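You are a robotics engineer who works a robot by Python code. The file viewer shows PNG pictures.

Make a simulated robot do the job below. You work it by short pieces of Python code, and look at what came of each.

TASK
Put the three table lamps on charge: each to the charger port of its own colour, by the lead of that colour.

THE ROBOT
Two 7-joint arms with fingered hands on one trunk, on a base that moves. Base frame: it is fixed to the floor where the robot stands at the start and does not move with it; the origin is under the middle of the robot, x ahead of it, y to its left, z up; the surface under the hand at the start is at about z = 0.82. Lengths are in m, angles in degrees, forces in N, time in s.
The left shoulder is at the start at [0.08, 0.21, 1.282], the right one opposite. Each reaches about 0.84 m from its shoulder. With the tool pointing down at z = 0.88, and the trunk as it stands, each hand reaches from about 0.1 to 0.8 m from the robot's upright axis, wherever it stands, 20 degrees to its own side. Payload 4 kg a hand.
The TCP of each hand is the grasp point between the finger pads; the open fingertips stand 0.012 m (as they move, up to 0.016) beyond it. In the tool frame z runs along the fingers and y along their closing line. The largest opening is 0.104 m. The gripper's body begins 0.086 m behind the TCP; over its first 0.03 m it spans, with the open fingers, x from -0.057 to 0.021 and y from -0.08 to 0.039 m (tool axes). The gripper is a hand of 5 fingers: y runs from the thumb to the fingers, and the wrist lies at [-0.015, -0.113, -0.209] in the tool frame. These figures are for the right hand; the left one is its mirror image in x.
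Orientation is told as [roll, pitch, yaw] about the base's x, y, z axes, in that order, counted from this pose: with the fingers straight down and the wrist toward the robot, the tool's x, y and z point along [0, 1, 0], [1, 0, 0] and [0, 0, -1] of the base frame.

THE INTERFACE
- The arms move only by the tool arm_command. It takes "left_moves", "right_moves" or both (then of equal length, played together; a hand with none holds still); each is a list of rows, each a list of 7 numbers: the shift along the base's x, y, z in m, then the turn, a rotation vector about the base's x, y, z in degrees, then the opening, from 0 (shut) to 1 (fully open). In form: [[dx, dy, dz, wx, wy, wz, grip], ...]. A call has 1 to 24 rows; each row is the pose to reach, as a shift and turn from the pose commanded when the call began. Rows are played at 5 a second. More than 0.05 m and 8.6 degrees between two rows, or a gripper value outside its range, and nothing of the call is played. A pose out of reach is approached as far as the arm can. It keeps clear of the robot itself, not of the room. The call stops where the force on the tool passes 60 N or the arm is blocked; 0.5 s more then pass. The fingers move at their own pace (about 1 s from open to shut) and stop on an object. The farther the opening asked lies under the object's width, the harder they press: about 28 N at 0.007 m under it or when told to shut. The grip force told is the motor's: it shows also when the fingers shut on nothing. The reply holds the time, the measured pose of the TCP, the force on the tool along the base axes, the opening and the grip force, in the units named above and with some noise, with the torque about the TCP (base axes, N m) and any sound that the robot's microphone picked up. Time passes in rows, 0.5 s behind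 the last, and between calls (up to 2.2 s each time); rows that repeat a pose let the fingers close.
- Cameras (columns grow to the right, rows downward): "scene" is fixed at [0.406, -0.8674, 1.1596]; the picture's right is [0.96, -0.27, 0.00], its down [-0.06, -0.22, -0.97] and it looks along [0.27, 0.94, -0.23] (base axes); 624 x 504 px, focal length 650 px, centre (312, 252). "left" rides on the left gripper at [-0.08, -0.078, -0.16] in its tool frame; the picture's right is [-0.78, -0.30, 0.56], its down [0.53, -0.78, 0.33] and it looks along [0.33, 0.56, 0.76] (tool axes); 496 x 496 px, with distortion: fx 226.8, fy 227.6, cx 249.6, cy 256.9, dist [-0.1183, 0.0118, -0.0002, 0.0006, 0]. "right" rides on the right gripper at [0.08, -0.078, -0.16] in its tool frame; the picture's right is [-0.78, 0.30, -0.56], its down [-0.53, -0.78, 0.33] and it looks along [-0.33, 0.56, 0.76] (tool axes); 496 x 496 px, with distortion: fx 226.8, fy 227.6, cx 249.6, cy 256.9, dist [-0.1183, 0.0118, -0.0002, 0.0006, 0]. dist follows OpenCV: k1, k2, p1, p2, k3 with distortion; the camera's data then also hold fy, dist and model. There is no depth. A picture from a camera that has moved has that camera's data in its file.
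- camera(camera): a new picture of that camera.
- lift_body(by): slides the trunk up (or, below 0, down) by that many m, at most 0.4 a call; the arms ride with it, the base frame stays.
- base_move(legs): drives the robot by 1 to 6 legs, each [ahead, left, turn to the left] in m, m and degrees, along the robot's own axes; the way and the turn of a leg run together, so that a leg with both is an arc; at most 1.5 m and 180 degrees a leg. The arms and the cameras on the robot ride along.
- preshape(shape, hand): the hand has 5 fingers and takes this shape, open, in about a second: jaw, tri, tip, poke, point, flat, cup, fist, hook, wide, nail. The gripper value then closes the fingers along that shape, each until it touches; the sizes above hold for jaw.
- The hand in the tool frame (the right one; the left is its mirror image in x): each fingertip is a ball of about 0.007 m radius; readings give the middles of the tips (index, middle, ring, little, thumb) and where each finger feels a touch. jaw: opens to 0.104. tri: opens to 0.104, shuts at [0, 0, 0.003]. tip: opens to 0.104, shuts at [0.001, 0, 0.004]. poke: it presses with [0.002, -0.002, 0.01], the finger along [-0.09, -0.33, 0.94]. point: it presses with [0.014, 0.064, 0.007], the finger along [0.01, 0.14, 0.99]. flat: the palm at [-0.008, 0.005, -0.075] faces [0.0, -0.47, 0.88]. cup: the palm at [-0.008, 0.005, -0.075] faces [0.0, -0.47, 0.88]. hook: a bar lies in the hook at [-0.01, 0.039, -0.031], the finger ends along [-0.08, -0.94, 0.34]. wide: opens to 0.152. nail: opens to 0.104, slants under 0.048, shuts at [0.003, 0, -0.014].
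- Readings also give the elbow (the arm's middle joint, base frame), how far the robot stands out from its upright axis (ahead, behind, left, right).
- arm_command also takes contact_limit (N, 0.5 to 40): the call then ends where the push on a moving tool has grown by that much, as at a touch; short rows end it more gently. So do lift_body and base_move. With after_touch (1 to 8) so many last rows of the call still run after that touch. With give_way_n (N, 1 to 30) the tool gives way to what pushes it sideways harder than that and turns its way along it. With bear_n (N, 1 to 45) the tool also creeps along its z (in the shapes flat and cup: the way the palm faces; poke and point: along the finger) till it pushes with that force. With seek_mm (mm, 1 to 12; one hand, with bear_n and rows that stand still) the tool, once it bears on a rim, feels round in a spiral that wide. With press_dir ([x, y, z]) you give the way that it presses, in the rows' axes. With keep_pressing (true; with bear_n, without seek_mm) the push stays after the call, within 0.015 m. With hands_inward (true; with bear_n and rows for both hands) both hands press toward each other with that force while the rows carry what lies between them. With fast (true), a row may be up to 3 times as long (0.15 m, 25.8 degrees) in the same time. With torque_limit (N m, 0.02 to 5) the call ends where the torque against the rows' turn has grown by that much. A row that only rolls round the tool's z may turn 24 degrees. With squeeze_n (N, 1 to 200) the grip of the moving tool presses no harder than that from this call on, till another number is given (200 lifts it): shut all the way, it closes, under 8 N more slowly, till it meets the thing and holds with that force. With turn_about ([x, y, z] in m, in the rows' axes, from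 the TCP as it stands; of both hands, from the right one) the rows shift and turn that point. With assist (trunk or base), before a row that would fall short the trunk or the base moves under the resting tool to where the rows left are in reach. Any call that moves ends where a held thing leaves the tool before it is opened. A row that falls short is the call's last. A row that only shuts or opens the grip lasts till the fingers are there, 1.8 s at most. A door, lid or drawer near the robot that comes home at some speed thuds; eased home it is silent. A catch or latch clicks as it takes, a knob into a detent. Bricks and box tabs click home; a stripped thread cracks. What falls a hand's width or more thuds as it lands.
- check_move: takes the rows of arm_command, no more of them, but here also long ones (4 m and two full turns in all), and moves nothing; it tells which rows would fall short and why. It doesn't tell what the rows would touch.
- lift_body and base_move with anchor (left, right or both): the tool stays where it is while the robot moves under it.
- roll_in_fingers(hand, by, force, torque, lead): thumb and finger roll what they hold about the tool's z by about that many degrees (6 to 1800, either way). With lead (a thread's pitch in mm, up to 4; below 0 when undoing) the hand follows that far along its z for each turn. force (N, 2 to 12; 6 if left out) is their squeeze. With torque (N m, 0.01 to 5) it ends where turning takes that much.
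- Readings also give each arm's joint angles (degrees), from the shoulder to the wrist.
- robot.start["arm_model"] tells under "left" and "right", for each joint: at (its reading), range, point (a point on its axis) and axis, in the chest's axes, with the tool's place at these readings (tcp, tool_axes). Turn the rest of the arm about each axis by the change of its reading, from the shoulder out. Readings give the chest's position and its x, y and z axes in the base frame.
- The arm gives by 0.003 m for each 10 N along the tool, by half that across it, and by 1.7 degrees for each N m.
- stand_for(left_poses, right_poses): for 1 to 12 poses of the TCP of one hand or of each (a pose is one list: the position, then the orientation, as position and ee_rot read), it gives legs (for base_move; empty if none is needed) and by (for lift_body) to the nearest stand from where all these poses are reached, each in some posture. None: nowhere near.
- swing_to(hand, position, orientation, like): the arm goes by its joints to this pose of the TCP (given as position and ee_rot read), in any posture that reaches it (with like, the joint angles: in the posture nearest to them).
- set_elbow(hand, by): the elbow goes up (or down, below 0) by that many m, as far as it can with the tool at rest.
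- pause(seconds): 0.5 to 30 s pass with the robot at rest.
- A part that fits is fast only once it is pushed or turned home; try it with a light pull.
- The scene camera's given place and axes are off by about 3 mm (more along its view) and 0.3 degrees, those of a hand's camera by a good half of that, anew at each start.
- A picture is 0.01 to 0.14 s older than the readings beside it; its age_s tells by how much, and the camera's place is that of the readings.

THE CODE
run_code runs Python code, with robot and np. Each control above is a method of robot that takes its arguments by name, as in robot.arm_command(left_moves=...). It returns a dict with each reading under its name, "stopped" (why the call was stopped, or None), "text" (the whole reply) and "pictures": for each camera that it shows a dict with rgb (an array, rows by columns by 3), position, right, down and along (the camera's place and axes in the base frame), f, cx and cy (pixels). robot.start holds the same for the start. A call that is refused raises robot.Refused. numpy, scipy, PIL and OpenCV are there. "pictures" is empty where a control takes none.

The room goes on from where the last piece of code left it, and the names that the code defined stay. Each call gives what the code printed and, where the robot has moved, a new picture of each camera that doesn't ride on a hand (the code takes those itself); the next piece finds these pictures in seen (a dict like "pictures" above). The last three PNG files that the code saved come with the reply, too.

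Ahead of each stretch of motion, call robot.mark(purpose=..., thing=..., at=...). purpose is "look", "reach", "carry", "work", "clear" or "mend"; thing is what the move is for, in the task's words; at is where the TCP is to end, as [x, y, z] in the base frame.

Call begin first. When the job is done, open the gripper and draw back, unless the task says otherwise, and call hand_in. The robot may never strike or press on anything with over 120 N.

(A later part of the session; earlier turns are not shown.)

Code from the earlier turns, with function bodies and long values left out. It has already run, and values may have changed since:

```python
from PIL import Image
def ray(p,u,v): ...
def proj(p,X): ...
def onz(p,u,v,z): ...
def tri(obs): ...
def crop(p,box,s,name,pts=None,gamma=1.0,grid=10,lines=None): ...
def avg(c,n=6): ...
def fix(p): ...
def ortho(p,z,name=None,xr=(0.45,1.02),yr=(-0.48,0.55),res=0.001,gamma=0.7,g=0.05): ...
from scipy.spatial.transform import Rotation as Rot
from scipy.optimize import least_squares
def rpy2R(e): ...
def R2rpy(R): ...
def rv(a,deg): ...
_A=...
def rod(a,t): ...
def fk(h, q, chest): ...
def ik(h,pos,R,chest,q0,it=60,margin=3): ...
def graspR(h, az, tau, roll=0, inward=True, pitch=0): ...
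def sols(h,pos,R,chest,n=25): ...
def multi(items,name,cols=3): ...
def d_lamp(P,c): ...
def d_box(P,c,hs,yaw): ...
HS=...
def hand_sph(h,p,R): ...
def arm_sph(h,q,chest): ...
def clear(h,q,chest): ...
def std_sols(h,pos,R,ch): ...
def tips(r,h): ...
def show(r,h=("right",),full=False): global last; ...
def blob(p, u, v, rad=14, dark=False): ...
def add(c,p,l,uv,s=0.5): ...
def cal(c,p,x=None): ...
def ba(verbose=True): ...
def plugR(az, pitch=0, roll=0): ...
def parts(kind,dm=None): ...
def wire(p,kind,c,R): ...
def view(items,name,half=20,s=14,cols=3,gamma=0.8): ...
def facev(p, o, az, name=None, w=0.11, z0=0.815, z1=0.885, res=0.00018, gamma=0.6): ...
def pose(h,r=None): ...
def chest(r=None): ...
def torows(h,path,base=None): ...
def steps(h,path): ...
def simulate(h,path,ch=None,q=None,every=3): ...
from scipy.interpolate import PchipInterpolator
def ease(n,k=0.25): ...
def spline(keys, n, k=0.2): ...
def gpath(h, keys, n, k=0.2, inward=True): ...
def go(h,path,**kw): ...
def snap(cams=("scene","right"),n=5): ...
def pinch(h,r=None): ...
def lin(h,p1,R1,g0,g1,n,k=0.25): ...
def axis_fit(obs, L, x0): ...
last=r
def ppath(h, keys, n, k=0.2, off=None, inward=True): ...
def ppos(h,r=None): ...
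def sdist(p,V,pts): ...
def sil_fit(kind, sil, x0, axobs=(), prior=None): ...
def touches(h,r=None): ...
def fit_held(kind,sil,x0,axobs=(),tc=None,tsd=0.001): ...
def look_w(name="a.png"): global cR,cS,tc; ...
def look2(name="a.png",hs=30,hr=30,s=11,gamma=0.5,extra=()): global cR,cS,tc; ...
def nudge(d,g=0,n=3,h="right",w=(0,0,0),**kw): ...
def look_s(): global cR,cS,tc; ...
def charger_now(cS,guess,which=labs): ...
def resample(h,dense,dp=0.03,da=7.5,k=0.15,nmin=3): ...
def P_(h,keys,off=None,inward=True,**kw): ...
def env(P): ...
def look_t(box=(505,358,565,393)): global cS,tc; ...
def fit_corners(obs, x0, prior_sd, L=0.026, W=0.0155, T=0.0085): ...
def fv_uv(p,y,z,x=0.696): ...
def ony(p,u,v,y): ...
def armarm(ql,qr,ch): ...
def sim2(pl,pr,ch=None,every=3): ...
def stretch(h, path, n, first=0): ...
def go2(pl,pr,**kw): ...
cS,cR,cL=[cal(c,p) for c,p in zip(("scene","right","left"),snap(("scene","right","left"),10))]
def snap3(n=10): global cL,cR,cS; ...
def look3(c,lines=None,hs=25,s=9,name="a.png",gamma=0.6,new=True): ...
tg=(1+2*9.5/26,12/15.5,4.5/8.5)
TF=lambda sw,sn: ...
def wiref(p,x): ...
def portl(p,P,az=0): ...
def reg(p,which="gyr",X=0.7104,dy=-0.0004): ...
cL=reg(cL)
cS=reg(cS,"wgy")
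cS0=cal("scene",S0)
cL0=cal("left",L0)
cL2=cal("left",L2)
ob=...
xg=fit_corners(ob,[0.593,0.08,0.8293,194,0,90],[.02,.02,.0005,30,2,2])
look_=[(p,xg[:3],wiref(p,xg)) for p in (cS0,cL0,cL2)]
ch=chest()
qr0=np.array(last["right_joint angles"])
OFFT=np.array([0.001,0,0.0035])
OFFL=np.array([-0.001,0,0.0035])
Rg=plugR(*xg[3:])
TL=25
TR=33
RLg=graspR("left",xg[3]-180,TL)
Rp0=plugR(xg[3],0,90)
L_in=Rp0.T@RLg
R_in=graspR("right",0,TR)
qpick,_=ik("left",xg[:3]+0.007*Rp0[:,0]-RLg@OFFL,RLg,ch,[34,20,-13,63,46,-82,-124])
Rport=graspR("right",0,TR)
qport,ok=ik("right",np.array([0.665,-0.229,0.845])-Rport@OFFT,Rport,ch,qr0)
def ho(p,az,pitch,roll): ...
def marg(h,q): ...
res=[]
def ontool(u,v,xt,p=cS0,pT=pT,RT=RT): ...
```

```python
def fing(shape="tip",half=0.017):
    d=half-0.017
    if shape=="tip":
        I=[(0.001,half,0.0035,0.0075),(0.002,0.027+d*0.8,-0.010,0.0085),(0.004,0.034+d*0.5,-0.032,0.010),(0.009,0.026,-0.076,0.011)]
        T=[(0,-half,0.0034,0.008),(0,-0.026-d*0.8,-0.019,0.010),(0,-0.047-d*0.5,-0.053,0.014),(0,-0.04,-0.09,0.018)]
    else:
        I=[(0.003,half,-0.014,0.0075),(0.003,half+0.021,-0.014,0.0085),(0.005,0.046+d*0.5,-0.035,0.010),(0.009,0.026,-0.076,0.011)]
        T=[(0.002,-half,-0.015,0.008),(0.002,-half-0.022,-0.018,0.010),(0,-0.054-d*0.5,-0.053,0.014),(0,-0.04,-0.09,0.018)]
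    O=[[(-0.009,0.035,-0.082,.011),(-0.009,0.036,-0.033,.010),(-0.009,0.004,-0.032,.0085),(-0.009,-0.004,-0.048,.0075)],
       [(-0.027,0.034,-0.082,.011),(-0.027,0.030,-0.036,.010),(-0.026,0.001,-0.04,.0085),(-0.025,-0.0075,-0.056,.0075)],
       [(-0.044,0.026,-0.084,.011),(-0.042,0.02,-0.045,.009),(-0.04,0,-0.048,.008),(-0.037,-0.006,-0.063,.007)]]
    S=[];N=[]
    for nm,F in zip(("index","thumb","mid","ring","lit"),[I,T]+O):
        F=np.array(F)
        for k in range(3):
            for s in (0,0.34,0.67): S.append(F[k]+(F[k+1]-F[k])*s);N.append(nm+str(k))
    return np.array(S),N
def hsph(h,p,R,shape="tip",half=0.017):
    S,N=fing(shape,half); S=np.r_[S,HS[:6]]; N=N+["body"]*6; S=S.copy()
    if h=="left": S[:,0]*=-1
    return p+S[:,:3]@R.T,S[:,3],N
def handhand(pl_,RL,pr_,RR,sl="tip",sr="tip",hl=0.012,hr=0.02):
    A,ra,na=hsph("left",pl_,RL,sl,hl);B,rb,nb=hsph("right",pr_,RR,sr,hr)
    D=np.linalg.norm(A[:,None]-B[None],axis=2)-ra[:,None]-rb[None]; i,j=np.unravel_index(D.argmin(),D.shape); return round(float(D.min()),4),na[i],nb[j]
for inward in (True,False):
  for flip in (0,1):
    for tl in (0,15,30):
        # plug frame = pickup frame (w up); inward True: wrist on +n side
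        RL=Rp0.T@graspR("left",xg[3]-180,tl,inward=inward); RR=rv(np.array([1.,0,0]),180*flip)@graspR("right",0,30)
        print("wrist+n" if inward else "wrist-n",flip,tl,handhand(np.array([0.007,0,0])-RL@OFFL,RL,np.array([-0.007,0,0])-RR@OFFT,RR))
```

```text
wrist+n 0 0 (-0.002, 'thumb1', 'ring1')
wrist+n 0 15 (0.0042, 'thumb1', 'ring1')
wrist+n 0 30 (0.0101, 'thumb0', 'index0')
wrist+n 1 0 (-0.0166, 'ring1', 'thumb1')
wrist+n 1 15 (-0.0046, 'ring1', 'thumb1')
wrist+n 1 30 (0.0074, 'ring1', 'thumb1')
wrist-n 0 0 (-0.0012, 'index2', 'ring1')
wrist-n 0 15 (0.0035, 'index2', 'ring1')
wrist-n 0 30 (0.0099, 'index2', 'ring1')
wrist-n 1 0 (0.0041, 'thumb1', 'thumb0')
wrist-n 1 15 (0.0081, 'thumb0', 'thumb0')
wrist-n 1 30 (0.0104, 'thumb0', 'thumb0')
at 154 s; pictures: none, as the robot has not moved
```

```python
def opt_ho(inward,flip,tl,tr,qpick,qport,ch,seed=None,tgt=(0.52,-0.08,0.93),wt=60):
    RLp=Rp0.T@graspR("left",xg[3]-180,tl,inward=inward); RRp=rv(np.array([1.,0,0]),180*flip)@graspR("right",0,tr)
    pLp=np.array([0.007,0,0])-RLp@OFFL; pRp=np.array([-0.007,0,0])-RRp@OFFT
    def plug(ql):
        p,R,_,_=fk("left",ql,ch); Rp=R@RLp.T; return p-Rp@pLp,Rp
    def res(v):
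        ql,qr=v[:7],v[7:]; c,Rp=plug(ql); p,R,_,_=fk("right",qr,ch)
        e=np.r_[(c+Rp@pRp-p)*3000,Rot.from_matrix(Rp@RRp@R.T).as_rotvec()*600]
        pen=[]
        for h,q in (("left",ql),("right",qr)):
            r=_A[h]["rng"]; pen+=list(0.5*np.maximum(0,18-np.minimum(q-r[:,0],r[:,1]-q))); pen.append(400*max(0,0.04-clear_(h,q)))
        pen.append(0.3*max(0,qr[5]+15)); pen.append(0.3*max(0,ql[5]+15)); pen.append(300*max(0,0.87-c[2]))
        W=np.array([1,1,1,1,.8,.8,.6])*0.05
        return np.r_[e,pen,(ql-qpick)*W,(qr-qport)*W,(c-tgt)*wt*np.array([1,0.4,1])]
    def clear_(h,q):
        C,r,nm=arm_sph(h,q,ch); return min(float((d-r).min()) for d in env(C).values())
    v0=np.r_[qpick,qport] if seed is None else seed
    s=least_squares(res,v0,x_scale=10,max_nfev=60); ql,qr=s.x[:7],s.x[7:]; c,Rp=plug(ql)
    return s.cost,ql,qr,c,Rp,np.abs(s.fun[:6]).max()
import time; t0=time.time(); SOL={}
for inward in (True,False):
    RL=graspR("left",xg[3]-180,30,inward=inward); qp,ok=ik("left",xg[:3]+0.007*Rp0[:,0]-RL@OFFL,RL,ch,[34,20,-13,63,46,-82,-124] if inward else [20,10,-20,80,-20,-60,60]); print("pick",inward,ok,qp.round(),clear("left",qp,ch))
    for flip in (0,1):
        co,ql,qr,c,Rp,e=opt_ho(inward,flip,30,30,qp,qport,ch); SOL[inward,flip]=(ql,qr,c,Rp)
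        print(inward,flip,round(co),ql.round(),qr.round(),c.round(3),Rot.from_matrix(Rp).as_euler("ZYX",degrees=True).round(),round(e,2),clear("left",ql,ch),clear("right",qr,ch),armarm(ql,qr,ch),round(time.time()-t0))
```

```text
pick True True [  36.   14.  -12.   68.   50.  -78. -134.] (0.042, 'table', 'hand')
True 0 26 [ 44.  -7. -14.  46. 118. -96. -53.] [ 24. -22. -35.  71. 109. -50.  67.] [ 0.512 -0.117  0.935] [ 133.  -39. -108.] 0.01 (0.054, 'base_g', 'hand') (0.04, 'table', 'hand') (0.039, 'hand', 'hand') 5
True 1 16 [  23.  -12.  -16.  111.   35.  -90. -154.] [  8. -10. -25.  81.  71. -48.  63.] [ 0.528 -0.104  0.925] [155.  11.  68.] 0.01 (0.078, 'lamp_g', 'hand') (0.04, 'base_g', 'hand') (0.039, 'hand', 'hand') 8
pick False True [ 10.   3. -25.  76. -46. -69. 129.] (0.004, 'lamp_g', 'hand')
False 0 214 [  33.   33.   -0.   11.   66. -128.  159.] [  35.   23. -112.   69.   -0.   16.  -83.] [ 0.513 -0.036  0.897] [ 86. -54. -35.] 0.69 (0.045, 'table', 'wrist') (0.038, 'table', 'hand') (0.038, 'hand', 'hand') 12
False 1 15 [-12. -18. -42.  86. -91. -85. 154.] [  5.  -1. -19.  76.  72. -64.  51.] [ 0.523 -0.116  0.93 ] [171.  20.  65.] 0.01 (0.095, 'lamp_g', 'hand') (0.04, 'base_g', 'hand') (0.061, 'hand', 'hand') 13
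at 154 s; pictures: none, as the robot has not moved
```

```python
TL,TR=35,30
RLg=graspR("left",xg[3]-180,TL); pLg=xg[:3]+0.0065*Rp0[:,0]; pLg[2]=0.8312; pLg=pLg-RLg@OFFL
qp,ok=ik("left",pLg,RLg,ch,[34,20,-13,63,46,-82,-124]); print(qp.round(),clear("left",qp,ch))
co,qlh,qrh,cH,RH,e=opt_ho(True,1,TL,TR,qp,qport,ch,seed=np.r_[SOL[True,1][0],SOL[True,1][1]],tgt=(0.52,-0.07,0.92))
print(qlh.round(),qrh.round(),cH,Rot.from_matrix(RH).as_euler("ZYX",degrees=True).round())
pLh,RLh,_,_=fk("left",qlh,ch); pRh,RRh,_,_=fk("right",qrh,ch); print(pLh,R2rpy(RLh),pRh,R2rpy(RRh),handhand(pLh,RLh,pRh,RRh))
for b in (0.01,0.02,0.04): print(b,handhand(pLh,RLh,pRh-b*RRh[:,2],RRh,hr=0.022))
def clearf(h,p,R,shape="tip",half=0.017):
    C,r,nm=hsph(h,p,R,shape,half);D=env(C)
    best=min((float((d-r).min()),k,nm[int((d-r).argmin())]) for k,d in D.items()); return round(best[0],3),best[1],best[2]
from scipy.spatial.transform import RotationSpline
def PP(h,keys,start=None,**kw):
    # keys: (s,p,R,grip); smooth path through poses
    s=[k[0] for k in keys]; ss=np.linspace(0,s[-1],401)[1:]
    Pp=PchipInterpolator(s,np.array([np.r_[k[1],k[3]] for k in keys]))(ss)
    Q=[Rot.from_matrix(k[2]).as_quat() for k in keys]
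    for i in range(1,len(Q)):
        if Q[i]@Q[i-1]<0: Q[i]=-Q[i]
    Rs=Rot.from_quat(PchipInterpolator(s,np.array(Q))(ss)).as_matrix()
    path=resample(h,[(v[:3],R_,v[3]) for v,R_ in zip(Pp,Rs)],**kw); print(h,"rows",len(path),"max step",steps(h,path)); return path
def slerp(Ra,Rb,f): return Rot.from_rotvec(Rot.from_matrix(Rb@Ra.T).as_rotvec()*f).as_matrix()@Ra
p0,R0_=pose("right"); pRw=pRh-0.04*RRh[:,2]; print("turn",np.degrees(Rot.from_matrix(RRh@R0_.T).magnitude()),Rot.from_matrix(RRh@R0_.T).as_rotvec())
for f in np.linspace(0,1,6):
    R_=slerp(R0_,RRh,f); print(round(f,1),"z",R_[:,2].round(2),"a",(R_@graspR("right",0,TR).T)[:,0].round(2),"cam",(R_@[0.08,-0.078,-0.16]).round(2),"wrist",(R_@[-0.015,-0.113,-0.209]).round(2))
```

```text
[  37.   11.  -11.   69.   52.  -76. -140.] (0.041, 'table', 'hand')
[  23.  -11.  -16.  108.   37.  -91. -154.] [  8.  -8. -24.  79.  72. -51.  68.] [ 0.5258 -0.107   0.9158] [157.   6.  71.]
[ 0.5175 -0.1046  0.9182] [  41.2435   18.7846 -111.3195] [ 0.5318 -0.1132  0.9155] [132.267   70.2393  49.9138] (0.01, 'thumb0', 'thumb0')
0.01 (0.0129, 'index0', 'thumb0')
0.02 (0.0162, 'index0', 'thumb0')
0.04 (0.0245, 'ring1', 'thumb0')
turn 158.60421754845078 [-0.7588 -2.2168  1.474 ]
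0.0 z [ 0.72  0.05 -0.69] a [0.96 0.01 0.28] cam [-0.17 -0.08  0.05] wrist [-0.14 -0.12  0.15]
0.2 z [ 0.92  0.22 -0.34] a [0.7  0.33 0.63] cam [-0.15 -0.13 -0.01] wrist [-0.15 -0.15  0.1 ]
0.4 z [0.89 0.46 0.02] a [0.24 0.58 0.78] cam [-0.09 -0.17 -0.04] wrist [-0.14 -0.18  0.06]
0.6 z [0.64 0.72 0.27] a [-0.28  0.69  0.67] cam [-0.02 -0.19 -0.04] wrist [-0.11 -0.21  0.04]
0.8 z [0.25 0.9  0.35] a [-0.71  0.62  0.34] cam [ 0.04 -0.19 -0.  ] wrist [-0.06 -0.23  0.03]
1.0 z [-0.16  0.96  0.23] a [-0.91  0.39 -0.1 ] cam [ 0.09 -0.17  0.06] wrist [-0.01 -0.23  0.06]
at 154 s; pictures: none, as the robot has not moved
```

```python
p0,R0_=pose("right")
keys=[(0,p0,R0_,0.23),(0.8,p0+[-0.018,0,0.04],slerp(R0_,RRh,0.02),0.25),(2,np.array([0.605,-0.195,0.925]),slerp(R0_,RRh,0.25),0.3),(3.5,np.array([0.555,-0.18,0.93]),slerp(R0_,RRh,0.6),0.3),(5.2,pRw,RRh,0.3)]
pr=PP("right",keys,dp=0.045,da=8.4,k=0.05)
pr=[(p0+[0.002,0,0],R0_,0.22)]+pr
pL,RL=pose("left")
gl=lambda az,tau,roll=0:graspR("left",az,tau,roll)
keys=[(0,pL,RL,1),(0.7,np.array([0.747,-0.206,0.925]),gl(104,0,3),1),(1.6,np.array([0.705,-0.21,1.0]),gl(103,0,-6),1),(2.8,np.array([0.60,-0.185,1.085]),gl(100,0,-16),1),(4.2,np.array([0.525,-0.06,1.07]),gl(78,10,-14),1),(5.6,np.array([0.545,0.055,0.955]),gl(38,28,-4),1),(6.7,pLg+[-0.006,-0.002,0.042],RLg,1)]
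pl=PP("left",keys,dp=0.045,da=8,k=0.15)
n=max(len(pl),len(pr)); pl=stretch("left",pl,n)
if len(pr)<n: pr+= [pr[-1]]*(n-len(pr))
sim2(pl,pr,every=2)
print(min(clearf("right",p,R,"nail",0.02) for p,R,g in pr[2:]),min(clearf("left",p,R) for p,R,g in pl[2:]),min(handhand(a[0],a[1],b[0],b[1],sr="nail") for a,b in zip(pl,pr)))
print(n,robot.check_move(left_moves=torows("left",pl[:24]),right_moves=torows("right",pr[:24]))["text"][:300])
```

```text
right rows 22 max step [0.0332 8.2192]
left rows 25 max step [0.0394 6.4327]
0 True True [-18.  37. -30.  58.  -4. -65.  43.] [  1.  -1. -23.  76.  23. -19. -85.] [(0.044, 'lamp_g', 'fore'), (0.022, 'charger', 'hand'), (0.039, 'hand', 'hand')]
2 True True [-17.  35. -30.  69.  -7. -73.  43.] [  1.  -8. -24.  90.  15. -24. -84.] [(0.064, 'lamp_g', 'hand'), (0.047, 'lamp_g', 'hand'), (0.056, 'hand', 'hand')]
4 True True [-15.  28. -33.  89. -14. -80.  43.] [  -7.  -15.  -18.   95.   18.  -18. -101.] [(0.065, 'lamp_g', 'hand'), (0.043, 'lamp_g', 'hand'), (0.078, 'hand', 'hand')]
6 True True [-12.  20. -36. 108. -20. -86.  39.] [ -24.  -19.   -7.   97.   25.  -10. -118.] [(0.06, 'lamp_g', 'hand'), (0.06, 'lamp_g', 'hand'), (0.105, 'hand', 'hand')]
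8 True True [ -7.   6. -38. 126. -26. -85.  28.] [ -45.  -23.    5.   95.   26.   -0. -126.] [(0.064, 'lamp_g', 'hand'), (0.085, 'lamp_g', 'hand'), (0.134, 'hand', 'hand')]
10 True True [  3.  -9. -28. 136. -12. -75.   0.] [ -60.  -25.   13.   92.   20.    8. -130.] [(0.067, 'lamp_g', 'hand'), (0.081, 'table', 'hand'), (0.164, 'hand', 'hand')]
12 True True [ 12. -12. -12. 137.  14. -76. -30.] [ -71.  -27.   19.   89.   12.   13. -133.] [(0.072, 'lamp_g', 'hand'), (0.066, 'table', 'hand'), (0.197, 'hand', 'hand')]
14 True True [ 16.  -8.  -2. 130.  30. -80. -53.] [ -82.  -29.   26.   88.    4.   15. -136.] [(0.064, 'lamp_g', 'hand'), (0.059, 'table', 'hand'), (0.211, 'hand', 'hand')]
16 True True [ 19.  -5.   3. 120.  38. -82. -75.] [ -92.  -31.   32.   86.   -3.   15. -138.] [(0.059, 'lamp_g', 'hand'), (0.057, 'table', 'hand'), (0.219, 'hand', 'hand')]
18 True True [ 21.  -1.   6. 110.  43. -84. -94.] [-102.  -33.   39.   83.   -9.   16. -142.] [(0.06, 'lamp_g', 'hand'), (0.046, 'table', 'hand'), (0.225, 'hand', 'hand')]
20 True True [  22.    3.    7.   97.   46.  -85. -114.] [-104.  -32.   45.   81.  -39.   19. -129.] [(0.071, 'lamp_g', 'hand'), (0.036, 'table', 'hand'), (0.224, 'hand', 'hand')]
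22 True True [  23.    7.    7.   85.   47.  -84. -129.] [-104.  -29.   50.   79.  -59.   25. -124.] [(0.08, 'lamp_g', 'hand'), (0.031, 'table', 'hand'), (0.215, 'hand', 'hand')]
24 True True [  23.    9.    7.   79.   48.  -83. -136.] [-104.  -29.   50.   79.  -59.   25. -124.] [(0.083, 'table', 'hand'), (0.031, 'table', 'hand'), (0.213, 'hand', 'hand')]
worst [(0.044, 'lamp_g', 'fore', 0), (0.022, 'charger', 'hand', 0), (0.039, 'hand', 'hand', 0)]
(0.023, 'table', 'mid0') (0.041, 'lamp_g', 'index0') (0.0297, 'thumb2', 'body')
25 every row is in reach
left fingertips at the last pose, as now bent (base frame): [[0.573, 0.077, 0.87], [0.553, 0.074, 0.916], [0.56, 0.08, 0.932], [0.566, 0.083, 0.945], [0.545, 0.071, 0.903]]
right fingertips at the last pose, as now bent (base frame): [[0.543, -0.16, 0.891], [0.536, -0.209, 0.89
at 154 s; pictures: scene
```

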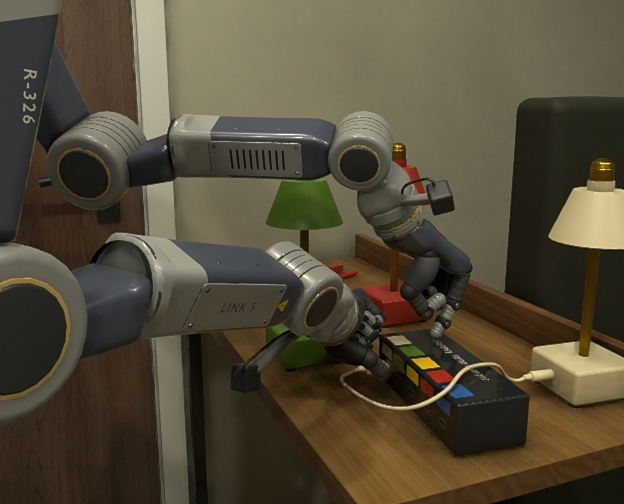

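```python
def PQ(h,keys,ch=None,**kw):
    ch=ch or chest(); s=[k[0] for k in keys]; V=PchipInterpolator(s,np.array([np.r_[k[1],k[2]] for k in keys]))(np.linspace(0,s[-1],301)[1:])
    path=resample(h,[(*fk(h,v[:7],ch)[:2],v[7]) for v in V],**kw); print(h,"rows",len(path),"max step",steps(h,path)); return path
ch=chest(); qr0=np.array(last["right_joint angles"])
qa,_=ik("right",p0,R0_,ch,qr0)
qb,_=ik("right",p0+[-0.022,0,0.042],graspR("right",3,38,0),ch,qa)
qw,_=ik("right",pRw,RRh,ch,qrh); print(qa.round(),qb.round(),qw.round())
qm=(qb+qw)/2+[0,0,0,4,0,-3,0]
pr=PQ("right",[(0,qa,0.23),(0.8,qb,0.25),(3,qm,0.3),(5.2,qw,0.3)],dp=0.045,da=8.4,k=0.05)
pr=[(p0+[0.002,0,0],R0_,0.22)]+pr
for p,R,g in pr[::3]: print(p.round(3),"a",(R@graspR("right",0,TR).T)[:,0].round(2))
n=max(len(pl),len(pr)); pl=stretch("left",pl,n)
if len(pr)<n: pr+= [pr[-1]]*(n-len(pr))
sim2(pl,pr,every=3)
print(n,min(clearf("right",p,R,"nail",0.02) for p,R,g in pr[2:]),min(handhand(a[0],a[1],b[0],b[1],sr="nail") for a,b in zip(pl,pr)))
```

```text
[  1.  -1. -23.  77.  23. -19. -84.] [  1.  -1. -23.  89.  16. -39. -74.] [ 11. -11. -18.  79.  72. -59.  62.]
right rows 28 max step [0.0294 8.6363]
[ 0.691 -0.192  0.84 ] a [0.96 0.01 0.28]
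[ 0.659 -0.194  0.876] a [1.   0.02 0.07]
[ 0.624 -0.194  0.86 ] a [ 0.95 -0.17 -0.25]
[ 0.592 -0.184  0.857] a [ 0.76 -0.29 -0.57]
[ 0.567 -0.172  0.865] a [ 0.47 -0.33 -0.82]
[ 0.549 -0.161  0.879] a [ 0.11 -0.27 -0.96]
[ 0.537 -0.153  0.894] a [-0.27 -0.15 -0.95]
[ 0.531 -0.148  0.904] a [-0.61  0.02 -0.79]
[ 0.531 -0.148  0.908] a [-0.84  0.2  -0.51]
[ 0.537 -0.151  0.907] a [-0.92  0.37 -0.15]
0 True True [-18.  37. -30.  57.  -4. -65.  43.] [  1.  -1. -23.  76.  23. -19. -85.] [(0.043, 'lamp_g', 'fore'), (0.022, 'charger', 'hand'), (0.039, 'hand', 'hand')]
3 True True [-16.  33. -31.  74.  -8. -74.  43.] [  1.  -1. -23.  89.  17. -41. -71.] [(0.064, 'lamp_g', 'hand'), (0.058, 'lamp_g', 'hand'), (0.039, 'hand', 'hand')]
6 True True [-13.  24. -34.  99. -17. -83.  41.] [  2.  -2. -23.  89.  22. -46. -54.] [(0.06, 'lamp_g', 'hand'), (0.053, 'charger', 'hand'), (0.054, 'hand', 'hand')]
9 True True [ -9.   9. -37. 123. -25. -86.  31.] [  4.  -3. -22.  89.  30. -48. -38.] [(0.062, 'lamp_g', 'hand'), (0.052, 'charger', 'hand'), (0.106, 'hand', 'wrist')]
12 True True [  4. -10. -26. 136.  -9. -75.  -3.] [  5.  -5. -22.  88.  37. -50. -22.] [(0.068, 'lamp_g', 'hand'), (0.059, 'charger', 'hand'), (0.114, 'hand', 'hand')]
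15 True True [ 14. -10.  -7. 135.  22. -78. -40.] [  7.  -6. -21.  88.  45. -52.  -6.] [(0.069, 'lamp_g', 'hand'), (0.055, 'table', 'hand'), (0.146, 'hand', 'hand')]
18 True True [ 18.  -6.   2. 123.  36. -81. -68.] [  9.  -7. -21.  87.  51. -54.  11.] [(0.059, 'lamp_g', 'hand'), (0.044, 'table', 'hand'), (0.185, 'hand', 'hand')]
21 True True [ 21.  -2.   6. 110.  43. -84. -94.] [ 11.  -8. -21.  85.  58. -57.  28.] [(0.059, 'lamp_g', 'hand'), (0.034, 'table', 'hand'), (0.201, 'hand', 'hand')]
24 True True [  23.    4.    8.   93.   47.  -85. -119.] [ 13. -10. -21.  82.  64. -58.  44.] [(0.075, 'lamp_g', 'hand'), (0.034, 'table', 'hand'), (0.206, 'hand', 'hand')]
27 True True [  23.    9.    7.   80.   48.  -84. -134.] [ 15. -11. -21.  79.  70. -60.  60.] [(0.084, 'lamp_g', 'hand'), (0.033, 'table', 'hand'), (0.212, 'hand', 'hand')]
28 True True [  23.    9.    7.   79.   48.  -83. -136.] [ 16. -11. -21.  79.  71. -60.  62.] [(0.083, 'table', 'hand'), (0.031, 'table', 'hand'), (0.213, 'hand', 'hand')]
worst [(0.043, 'lamp_g', 'fore', 0), (0.022, 'charger', 'hand', 0), (0.034, 'hand', 'hand', 2)]
29 (0.023, 'base_g', 'index1') (0.0275, 'thumb2', 'body')
at 154 s; pictures: none, as the robot has not moved
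```

```python
keys=[(0,pL,RL,1),(0.7,np.array([0.747,-0.206,0.925]),gl(104,0,3),1),(1.6,np.array([0.705,-0.21,1.0]),gl(103,0,-6),1),(2.8,np.array([0.60,-0.185,1.085]),gl(100,0,-16),1),(4.2,np.array([0.525,-0.06,1.07]),gl(78,10,-14),1),(5.6,np.array([0.545,0.055,0.955]),gl(38,28,-4),1),(6.7,pLg+[-0.006,-0.002,0.042],RLg,1)]
pl=stretch("left",PP("left",keys,dp=0.045,da=8,k=0.15),24)
pr=PQ("right",[(0,qa,0.23),(0.8,qb,0.25),(3,qm,0.3),(5.2,qw,0.3)],dp=0.045,da=8.0,k=0.05)
pr=[(p0+[0.002,0,0],R0_,0.22)]+pr; pr_rest=pr[24:]
print(steps("left",pl),len(pr_rest))
robot.mark(purpose="reach",thing="green lead's flat plug",at=pLg.tolist())
r=go2(pl,pr[:24])
r=robot.preshape(shape="tip",hand="left"); show(r,("left",))
snap3()
view([(p,xg[:3],wiref(p,xg)) for p in (cS,cL)],"a.png",half=34,s=10,cols=2)
Image.fromarray(cL["rgb"]).resize((992,992),Image.BICUBIC).save("l.png")
```

```text
left rows 25 max step [0.0394 6.4327]
right rows 29 max step [0.0303 8.2208]
[0.0404 6.6307] 6
t 159.4 stopped: None
  left pos [0.5769, 0.0774, 0.8672] rot [35.2, 0.5, -70.9] F [0.5, -0.1, 0.0] T [0.02, 0.01, 0.02] w 0.0001 gf 0.1
   q [16.1, 8.0, 15.7, 79.4, 46.7, -82.7, -137.4] elbow [0.2413, -0.0816, 1.0432] tips [-0.0015, 0.0012, 0.0036] [-0.0059, -0.0037, -0.0406]
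  right pos [0.5286, -0.1469, 0.9042] rot [81.1, 42.4, 22.6] F [0.3, 0.2, 0.6] T [-0.02, -0.02, 0.02] w 0.0305 gf 0.1
   q [12.2, -10.3, -21.2, 84.8, 59.9, -57.2, 33.8] elbow [0.2752, -0.5031, 1.0526] tips [0.0022, 0.0219, -0.0139] [0.0023, -0.0232, -0.0147]
  > left joints allow a turn about the tool's z of: [200.0, -160.0]
  > right joints allow a turn about the tool's z of: [140.0, -110.0]
t 160.3 stopped: None
  left pos [0.5768, 0.0775, 0.8674] rot [35.1, 0.5, -70.8] F [-0.3, 0.3, 0.2] T [0.0, 0.01, 0.0] w 0.096 gf 0.0
   q [16.1, 8.0, 15.7, 79.5, 46.6, -82.7, -137.3] elbow [0.2413, -0.0816, 1.0432] tips [0.0007, 0.0549, 0.0024] [-0.0002, -0.0571, 0.0023]
at 160 s; pictures: scene, a.png, l.png
```

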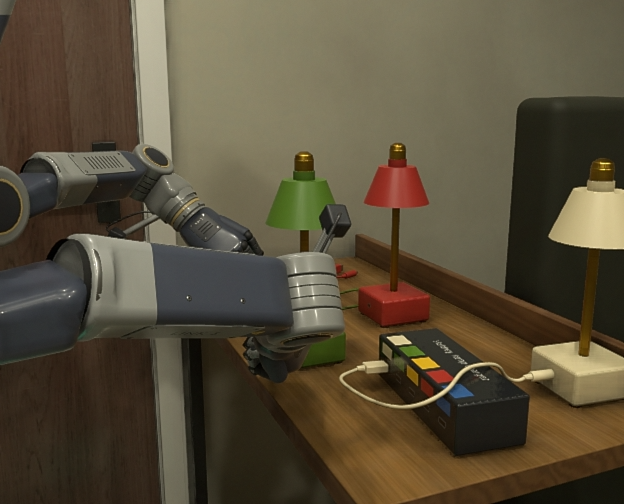

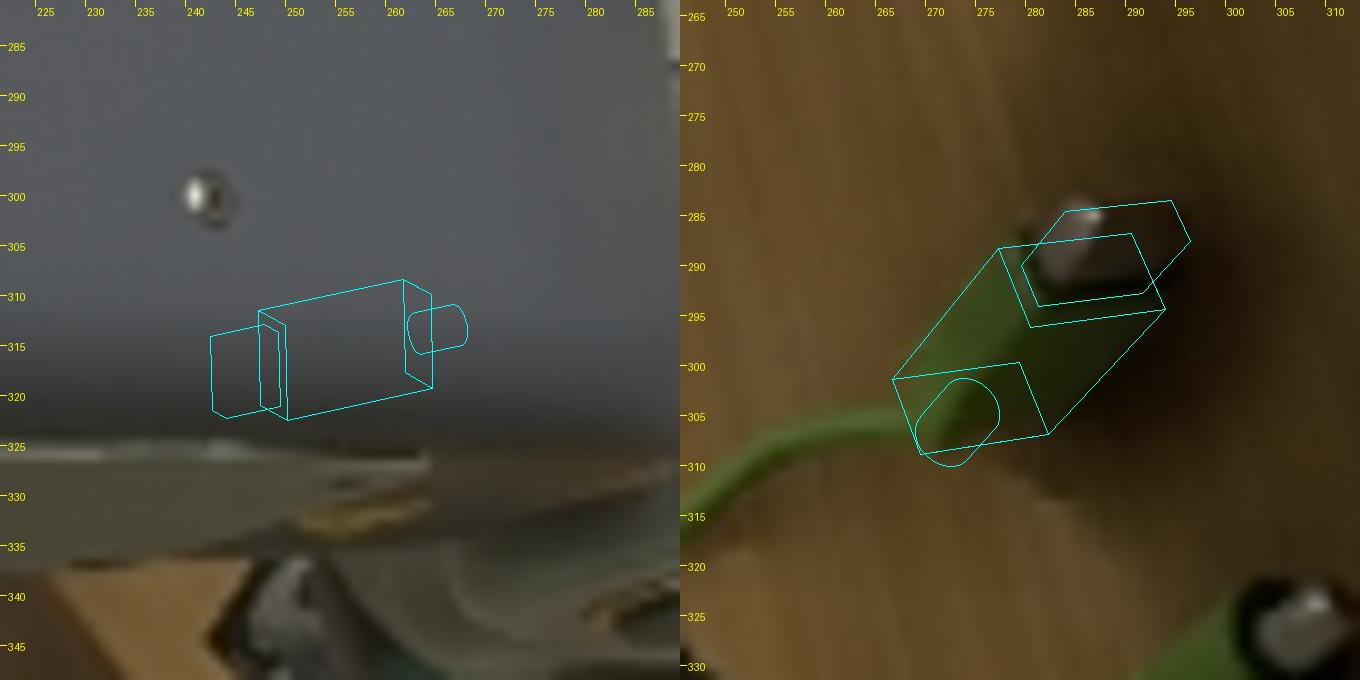

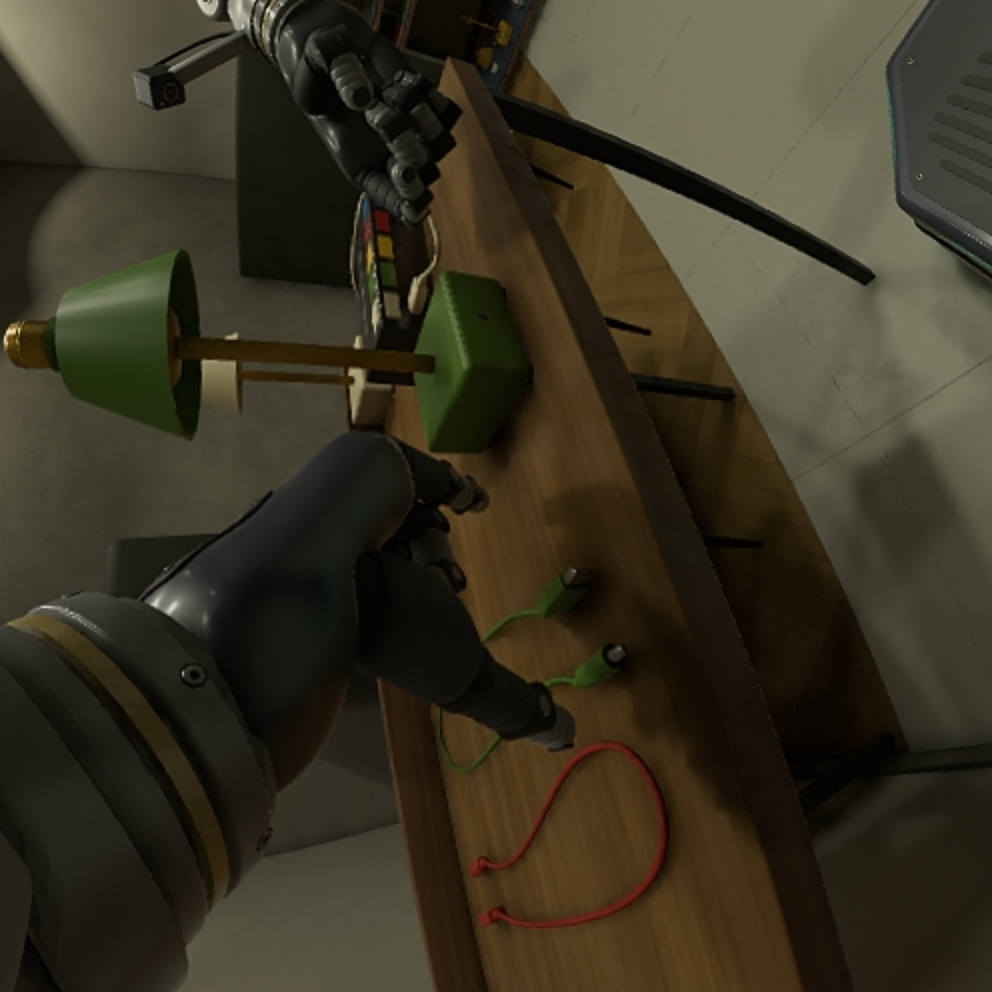

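```python
p0,R0_=pose("left"); tgtL=pLg+[0,-0.0005,0.0005]
pl=[(p0+(tgtL-p0)*s,slerp(R0_,RLg,min(1,s*2)),g) for s,g in ((0.05,0.75),(0.15,0.5),(0.35,0.28),(0.65,0.2),(0.9,0.19),(1,0.19))]
r=go2(pl,pr_rest)
snap3(); print(tips(last,"left")[[0,4]],((tips(last,"left")[[0,4]]-xg[:3])@Rp0*1000).round(1))
view([(cL,xg[:3],wiref(cL,xg)),(cR,xg[:3],wiref(cR,xg))],"a.png",half=30,s=11,cols=2)
```

```text
t 162.8 stopped: None
  left pos [0.5833, 0.0789, 0.8349] rot [35.1, -0.2, -71.8] F [0.2, -0.5, 0.2] T [0.01, 0.02, 0.01] w 0.0183 gf 0.0
   q [16.5, 10.1, 15.7, 70.7, 47.5, -79.3, -142.8] elbow [0.251, -0.076, 1.0427] tips [-0.0003, 0.0169, 0.0041] [0.0004, -0.0193, 0.0026]
  right pos [0.5384, -0.1539, 0.9074] rot [132.8, 70.3, 50.3] F [-1.0, 0.3, 0.0] T [0.0, -0.01, 0.02] w 0.0305 gf 0.1
   q [16.2, -12.6, -20.4, 80.1, 70.9, -60.6, 61.4] elbow [0.2684, -0.5004, 1.0551] tips [0.0022, 0.0219, -0.0139] [0.0023, -0.0232, -0.0147]
  > left joints allow a turn about the tool's z of: [200.0, -160.0]
  > right joints allow a turn about the tool's z of: [100.0, -90.0]
[[0.5906 0.0635 0.8314]
 [0.579  0.0978 0.8329]] [[  6.8   2.8 -16. ]
 [  7.    4.3  20.2]]
at 163 s; pictures: scene, a.png
```

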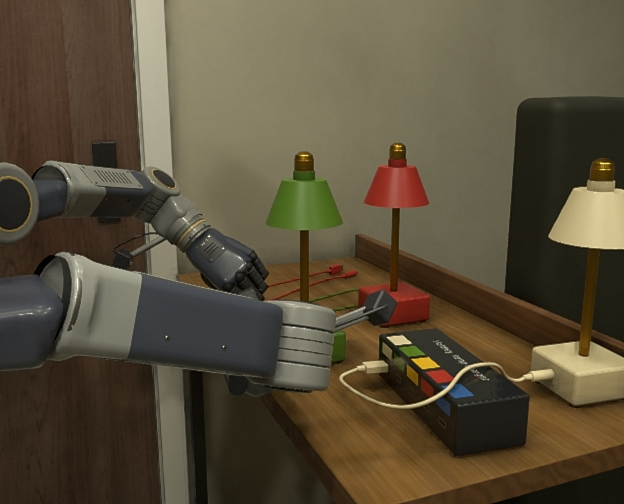

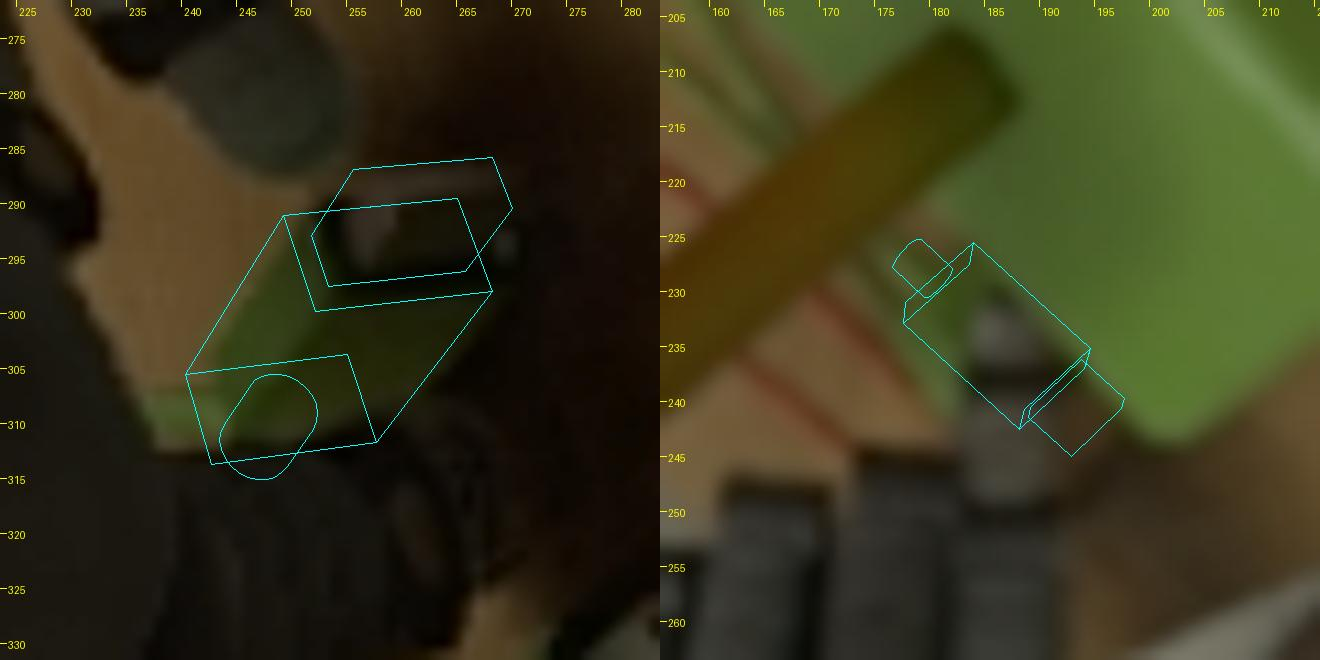

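```python
d=[0.0004,-0.0011,-0.002]
r=robot.arm_command(left_moves=[[*d,0,0,0,0.15],[*d,0,0,0,0.0]],squeeze_n=7); show(r,("left",))
snap3(); print(((tips(last,"left")[[0,4]]-xg[:3])@Rp0*1000).round(1))
view([(cL,xg[:3],wiref(cL,xg)),(cR,xg[:3],wiref(cR,xg))],"a.png",half=30,s=11,cols=2,gamma=0.5)
```

```text
t 163.9 stopped: None
  left pos [0.5854, 0.0766, 0.8334] rot [35.1, -0.2, -71.8] F [-0.7, 0.0, -0.1] T [0.0, 0.03, -0.03] w 0.0029 gf 5.0
   q [16.3, 10.0, 15.6, 70.5, 47.6, -78.8, -142.9] elbow [0.2492, -0.0761, 1.0446] tips [-0.0007, 0.0072, 0.0049] [0.0003, -0.0159, 0.003]
  > left_touch: [[-0.0007, 0.0017, 0.0062], -, -, -, [0.0004, -0.0091, 0.0037]]
  > left joints allow a turn about the tool's z of: [200.0, -160.0]
[[ 5.3  0.4 -9.2]
 [ 5.6  2.4 13.9]]
at 164 s; pictures: scene, a.png
```

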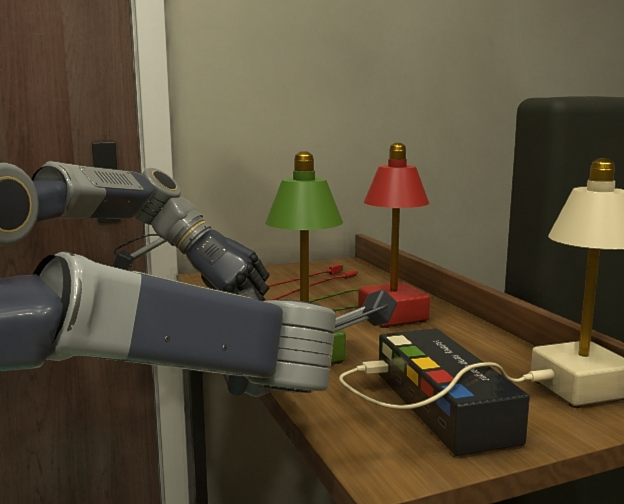

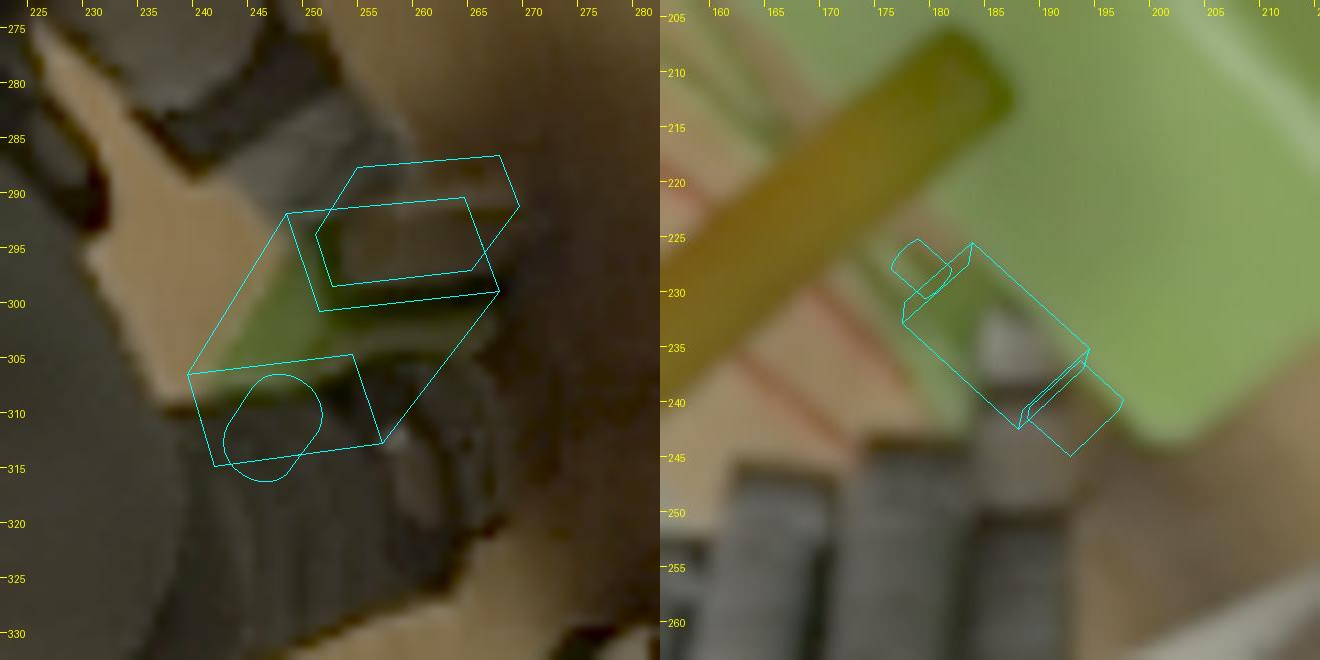

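```python
p0,R0_=pose("left"); PLUG_L=(R0_.T@(xg[:3]+0.001*Rp0[:,2]-p0),R0_.T@Rp0)   # plug in the left tool frame
keys=[(0,p0,R0_,0),(0.8,p0+[-0.004,-0.001,0.025],R0_,0),(2,np.array([0.535,0.035,0.895]),slerp(R0_,RLh,0.2),0),(3.2,np.array([0.512,-0.04,0.915]),slerp(R0_,RLh,0.6),0),(4.4,pLh,RLh,0)]
pl=PP("left",keys,dp=0.022,da=6,k=0.2)
sim2(pl,None)
pR,RR=pose("right")
print(min(clearf("left",p,R) for p,R,g in pl[2:]),min(handhand(a[0],a[1],pR,RR,hr=0.058) for a in pl),clearf("right",pR,RR,half=0.06))
```

```text
left rows 17 max step [0.0199 4.1263]
0 True True [  16.   10.   15.   71.   47.  -79. -142.] [ 16. -13. -20.  80.  71. -61.  61.] [(0.046, 'table', 'hand'), (0.033, 'table', 'hand'), (0.211, 'hand', 'hand')]
3 True True [  16.    6.   15.   83.   47.  -86. -139.] [ 16. -13. -20.  80.  71. -61.  61.] [(0.08, 'lamp_g', 'hand'), (0.033, 'table', 'hand'), (0.204, 'hand', 'hand')]
6 True True [  15.   -2.   14.   95.   48.  -90. -142.] [ 16. -13. -20.  80.  71. -61.  61.] [(0.061, 'lamp_g', 'hand'), (0.033, 'table', 'hand'), (0.181, 'hand', 'hand')]
9 True True [  12.   -8.   11.  103.   47.  -91. -145.] [ 16. -13. -20.  80.  71. -61.  61.] [(0.057, 'lamp_g', 'hand'), (0.033, 'table', 'hand'), (0.15, 'hand', 'hand')]
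12 True True [   7.  -11.    6.  108.   44.  -90. -149.] [ 16. -13. -20.  80.  71. -61.  61.] [(0.066, 'lamp_g', 'hand'), (0.033, 'table', 'hand'), (0.114, 'hand', 'hand')]
15 True True [   3.  -12.    2.  109.   40.  -89. -151.] [ 16. -13. -20.  80.  71. -61.  61.] [(0.078, 'lamp_g', 'hand'), (0.033, 'table', 'hand'), (0.084, 'hand', 'hand')]
16 True True [   3.  -11.    1.  109.   40.  -89. -151.] [ 16. -13. -20.  80.  71. -61.  61.] [(0.077, 'lamp_g', 'hand'), (0.033, 'table', 'hand'), (0.081, 'hand', 'hand')]
worst [(0.046, 'table', 'hand', 0), (0.033, 'table', 'hand', 0), (0.081, 'hand', 'hand', 16)]
(0.033, 'table', 'index0') (0.0154, 'lit1', 'thumb0') (0.017, 'table', 'index2')
at 164 s; pictures: none, as the robot has not moved
```

```python
robot.mark(purpose="carry",thing="green lead's flat plug, to the right hand",at=pLh.tolist())
r=robot.preshape(shape="tip",hand="right"); show(r,("right",))
pR,RR=pose("right")
pr=[(pR+(pRw-pR)*min(1,(i+1)/6),slerp(RR,RRh,min(1,(i+1)/6)),max(0.27,1-0.15*(i+1))) for i in range(len(pl))]
r=go2(pl,pr)
snap3()
def plug_in(h,PI):
    p,R=pose(h); c=p+R@PI[0]; e=Rot.from_matrix(R@PI[1]).as_euler("ZYX",degrees=True); return np.r_[c,e[0],-e[1],e[2]]
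xh=plug_in("left",PLUG_L); print(xh)
view([(cL,xh[:3],wiref(cL,xh)),(cR,xh[:3],wiref(cR,xh)),(cL,xh[:3],None),(cR,xh[:3],None)],"a.png",half=30,s=10,cols=2,gamma=0.5)
Image.fromarray(np.concatenate([cL["rgb"],cR["rgb"]],1)).resize((1488,744),Image.BICUBIC).save("l.png")
```

```text
t 164.8 stopped: None
  right pos [0.5383, -0.154, 0.9074] rot [132.8, 70.3, 50.3] F [-0.7, 0.5, 0.6] T [-0.03, 0.02, -0.03] w 0.0962 gf 0.0
   q [16.2, -12.6, -20.4, 80.1, 70.9, -60.6, 61.4] elbow [0.2684, -0.5004, 1.0551] tips [0.001, 0.0569, 0.0037] [0.0019, -0.0581, 0.0016]
  > left_touch: [[-0.0019, 0.0039, 0.0047], -, -, -, [0.0007, -0.0062, 0.0032]]
t 168.8 stopped: None
  left pos [0.5156, -0.1051, 0.9178] rot [41.3, 18.9, -111.6] F [0.2, 0.2, 0.9] T [0.0, 0.03, 0.01] w 0.0048 gf 7.2
   q [2.2, -11.9, 1.8, 109.4, 39.8, -88.7, -151.6] elbow [0.142, -0.1194, 1.0568] tips [-0.002, 0.0084, 0.0046] [0.0005, -0.0127, 0.0035]
  right pos [0.5362, -0.1495, 0.9068] rot [131.8, 70.1, 49.1] F [0.4, 0.4, 1.1] T [-0.01, 0.04, 0.03] w 0.0283 gf 0.0
   q [15.9, -12.5, -21.1, 79.9, 70.9, -59.5, 61.3] elbow [0.2668, -0.4994, 1.0554] tips [-0.0003, 0.0216, 0.0039] [-0.0002, -0.0224, 0.0037]
  > left_touch: [[-0.001, 0.0029, 0.0036], -, -, -, [-0.0011, -0.0068, 0.0029]]
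  > left joints allow a turn about the tool's z of: [60.0, -80.0]
  > right joints allow a turn about the tool's z of: [100.0, -80.0]
[  0.5246  -0.1043   0.9151 156.5387  -5.9179  70.8126]
at 170 s; pictures: scene, a.png, l.png
```

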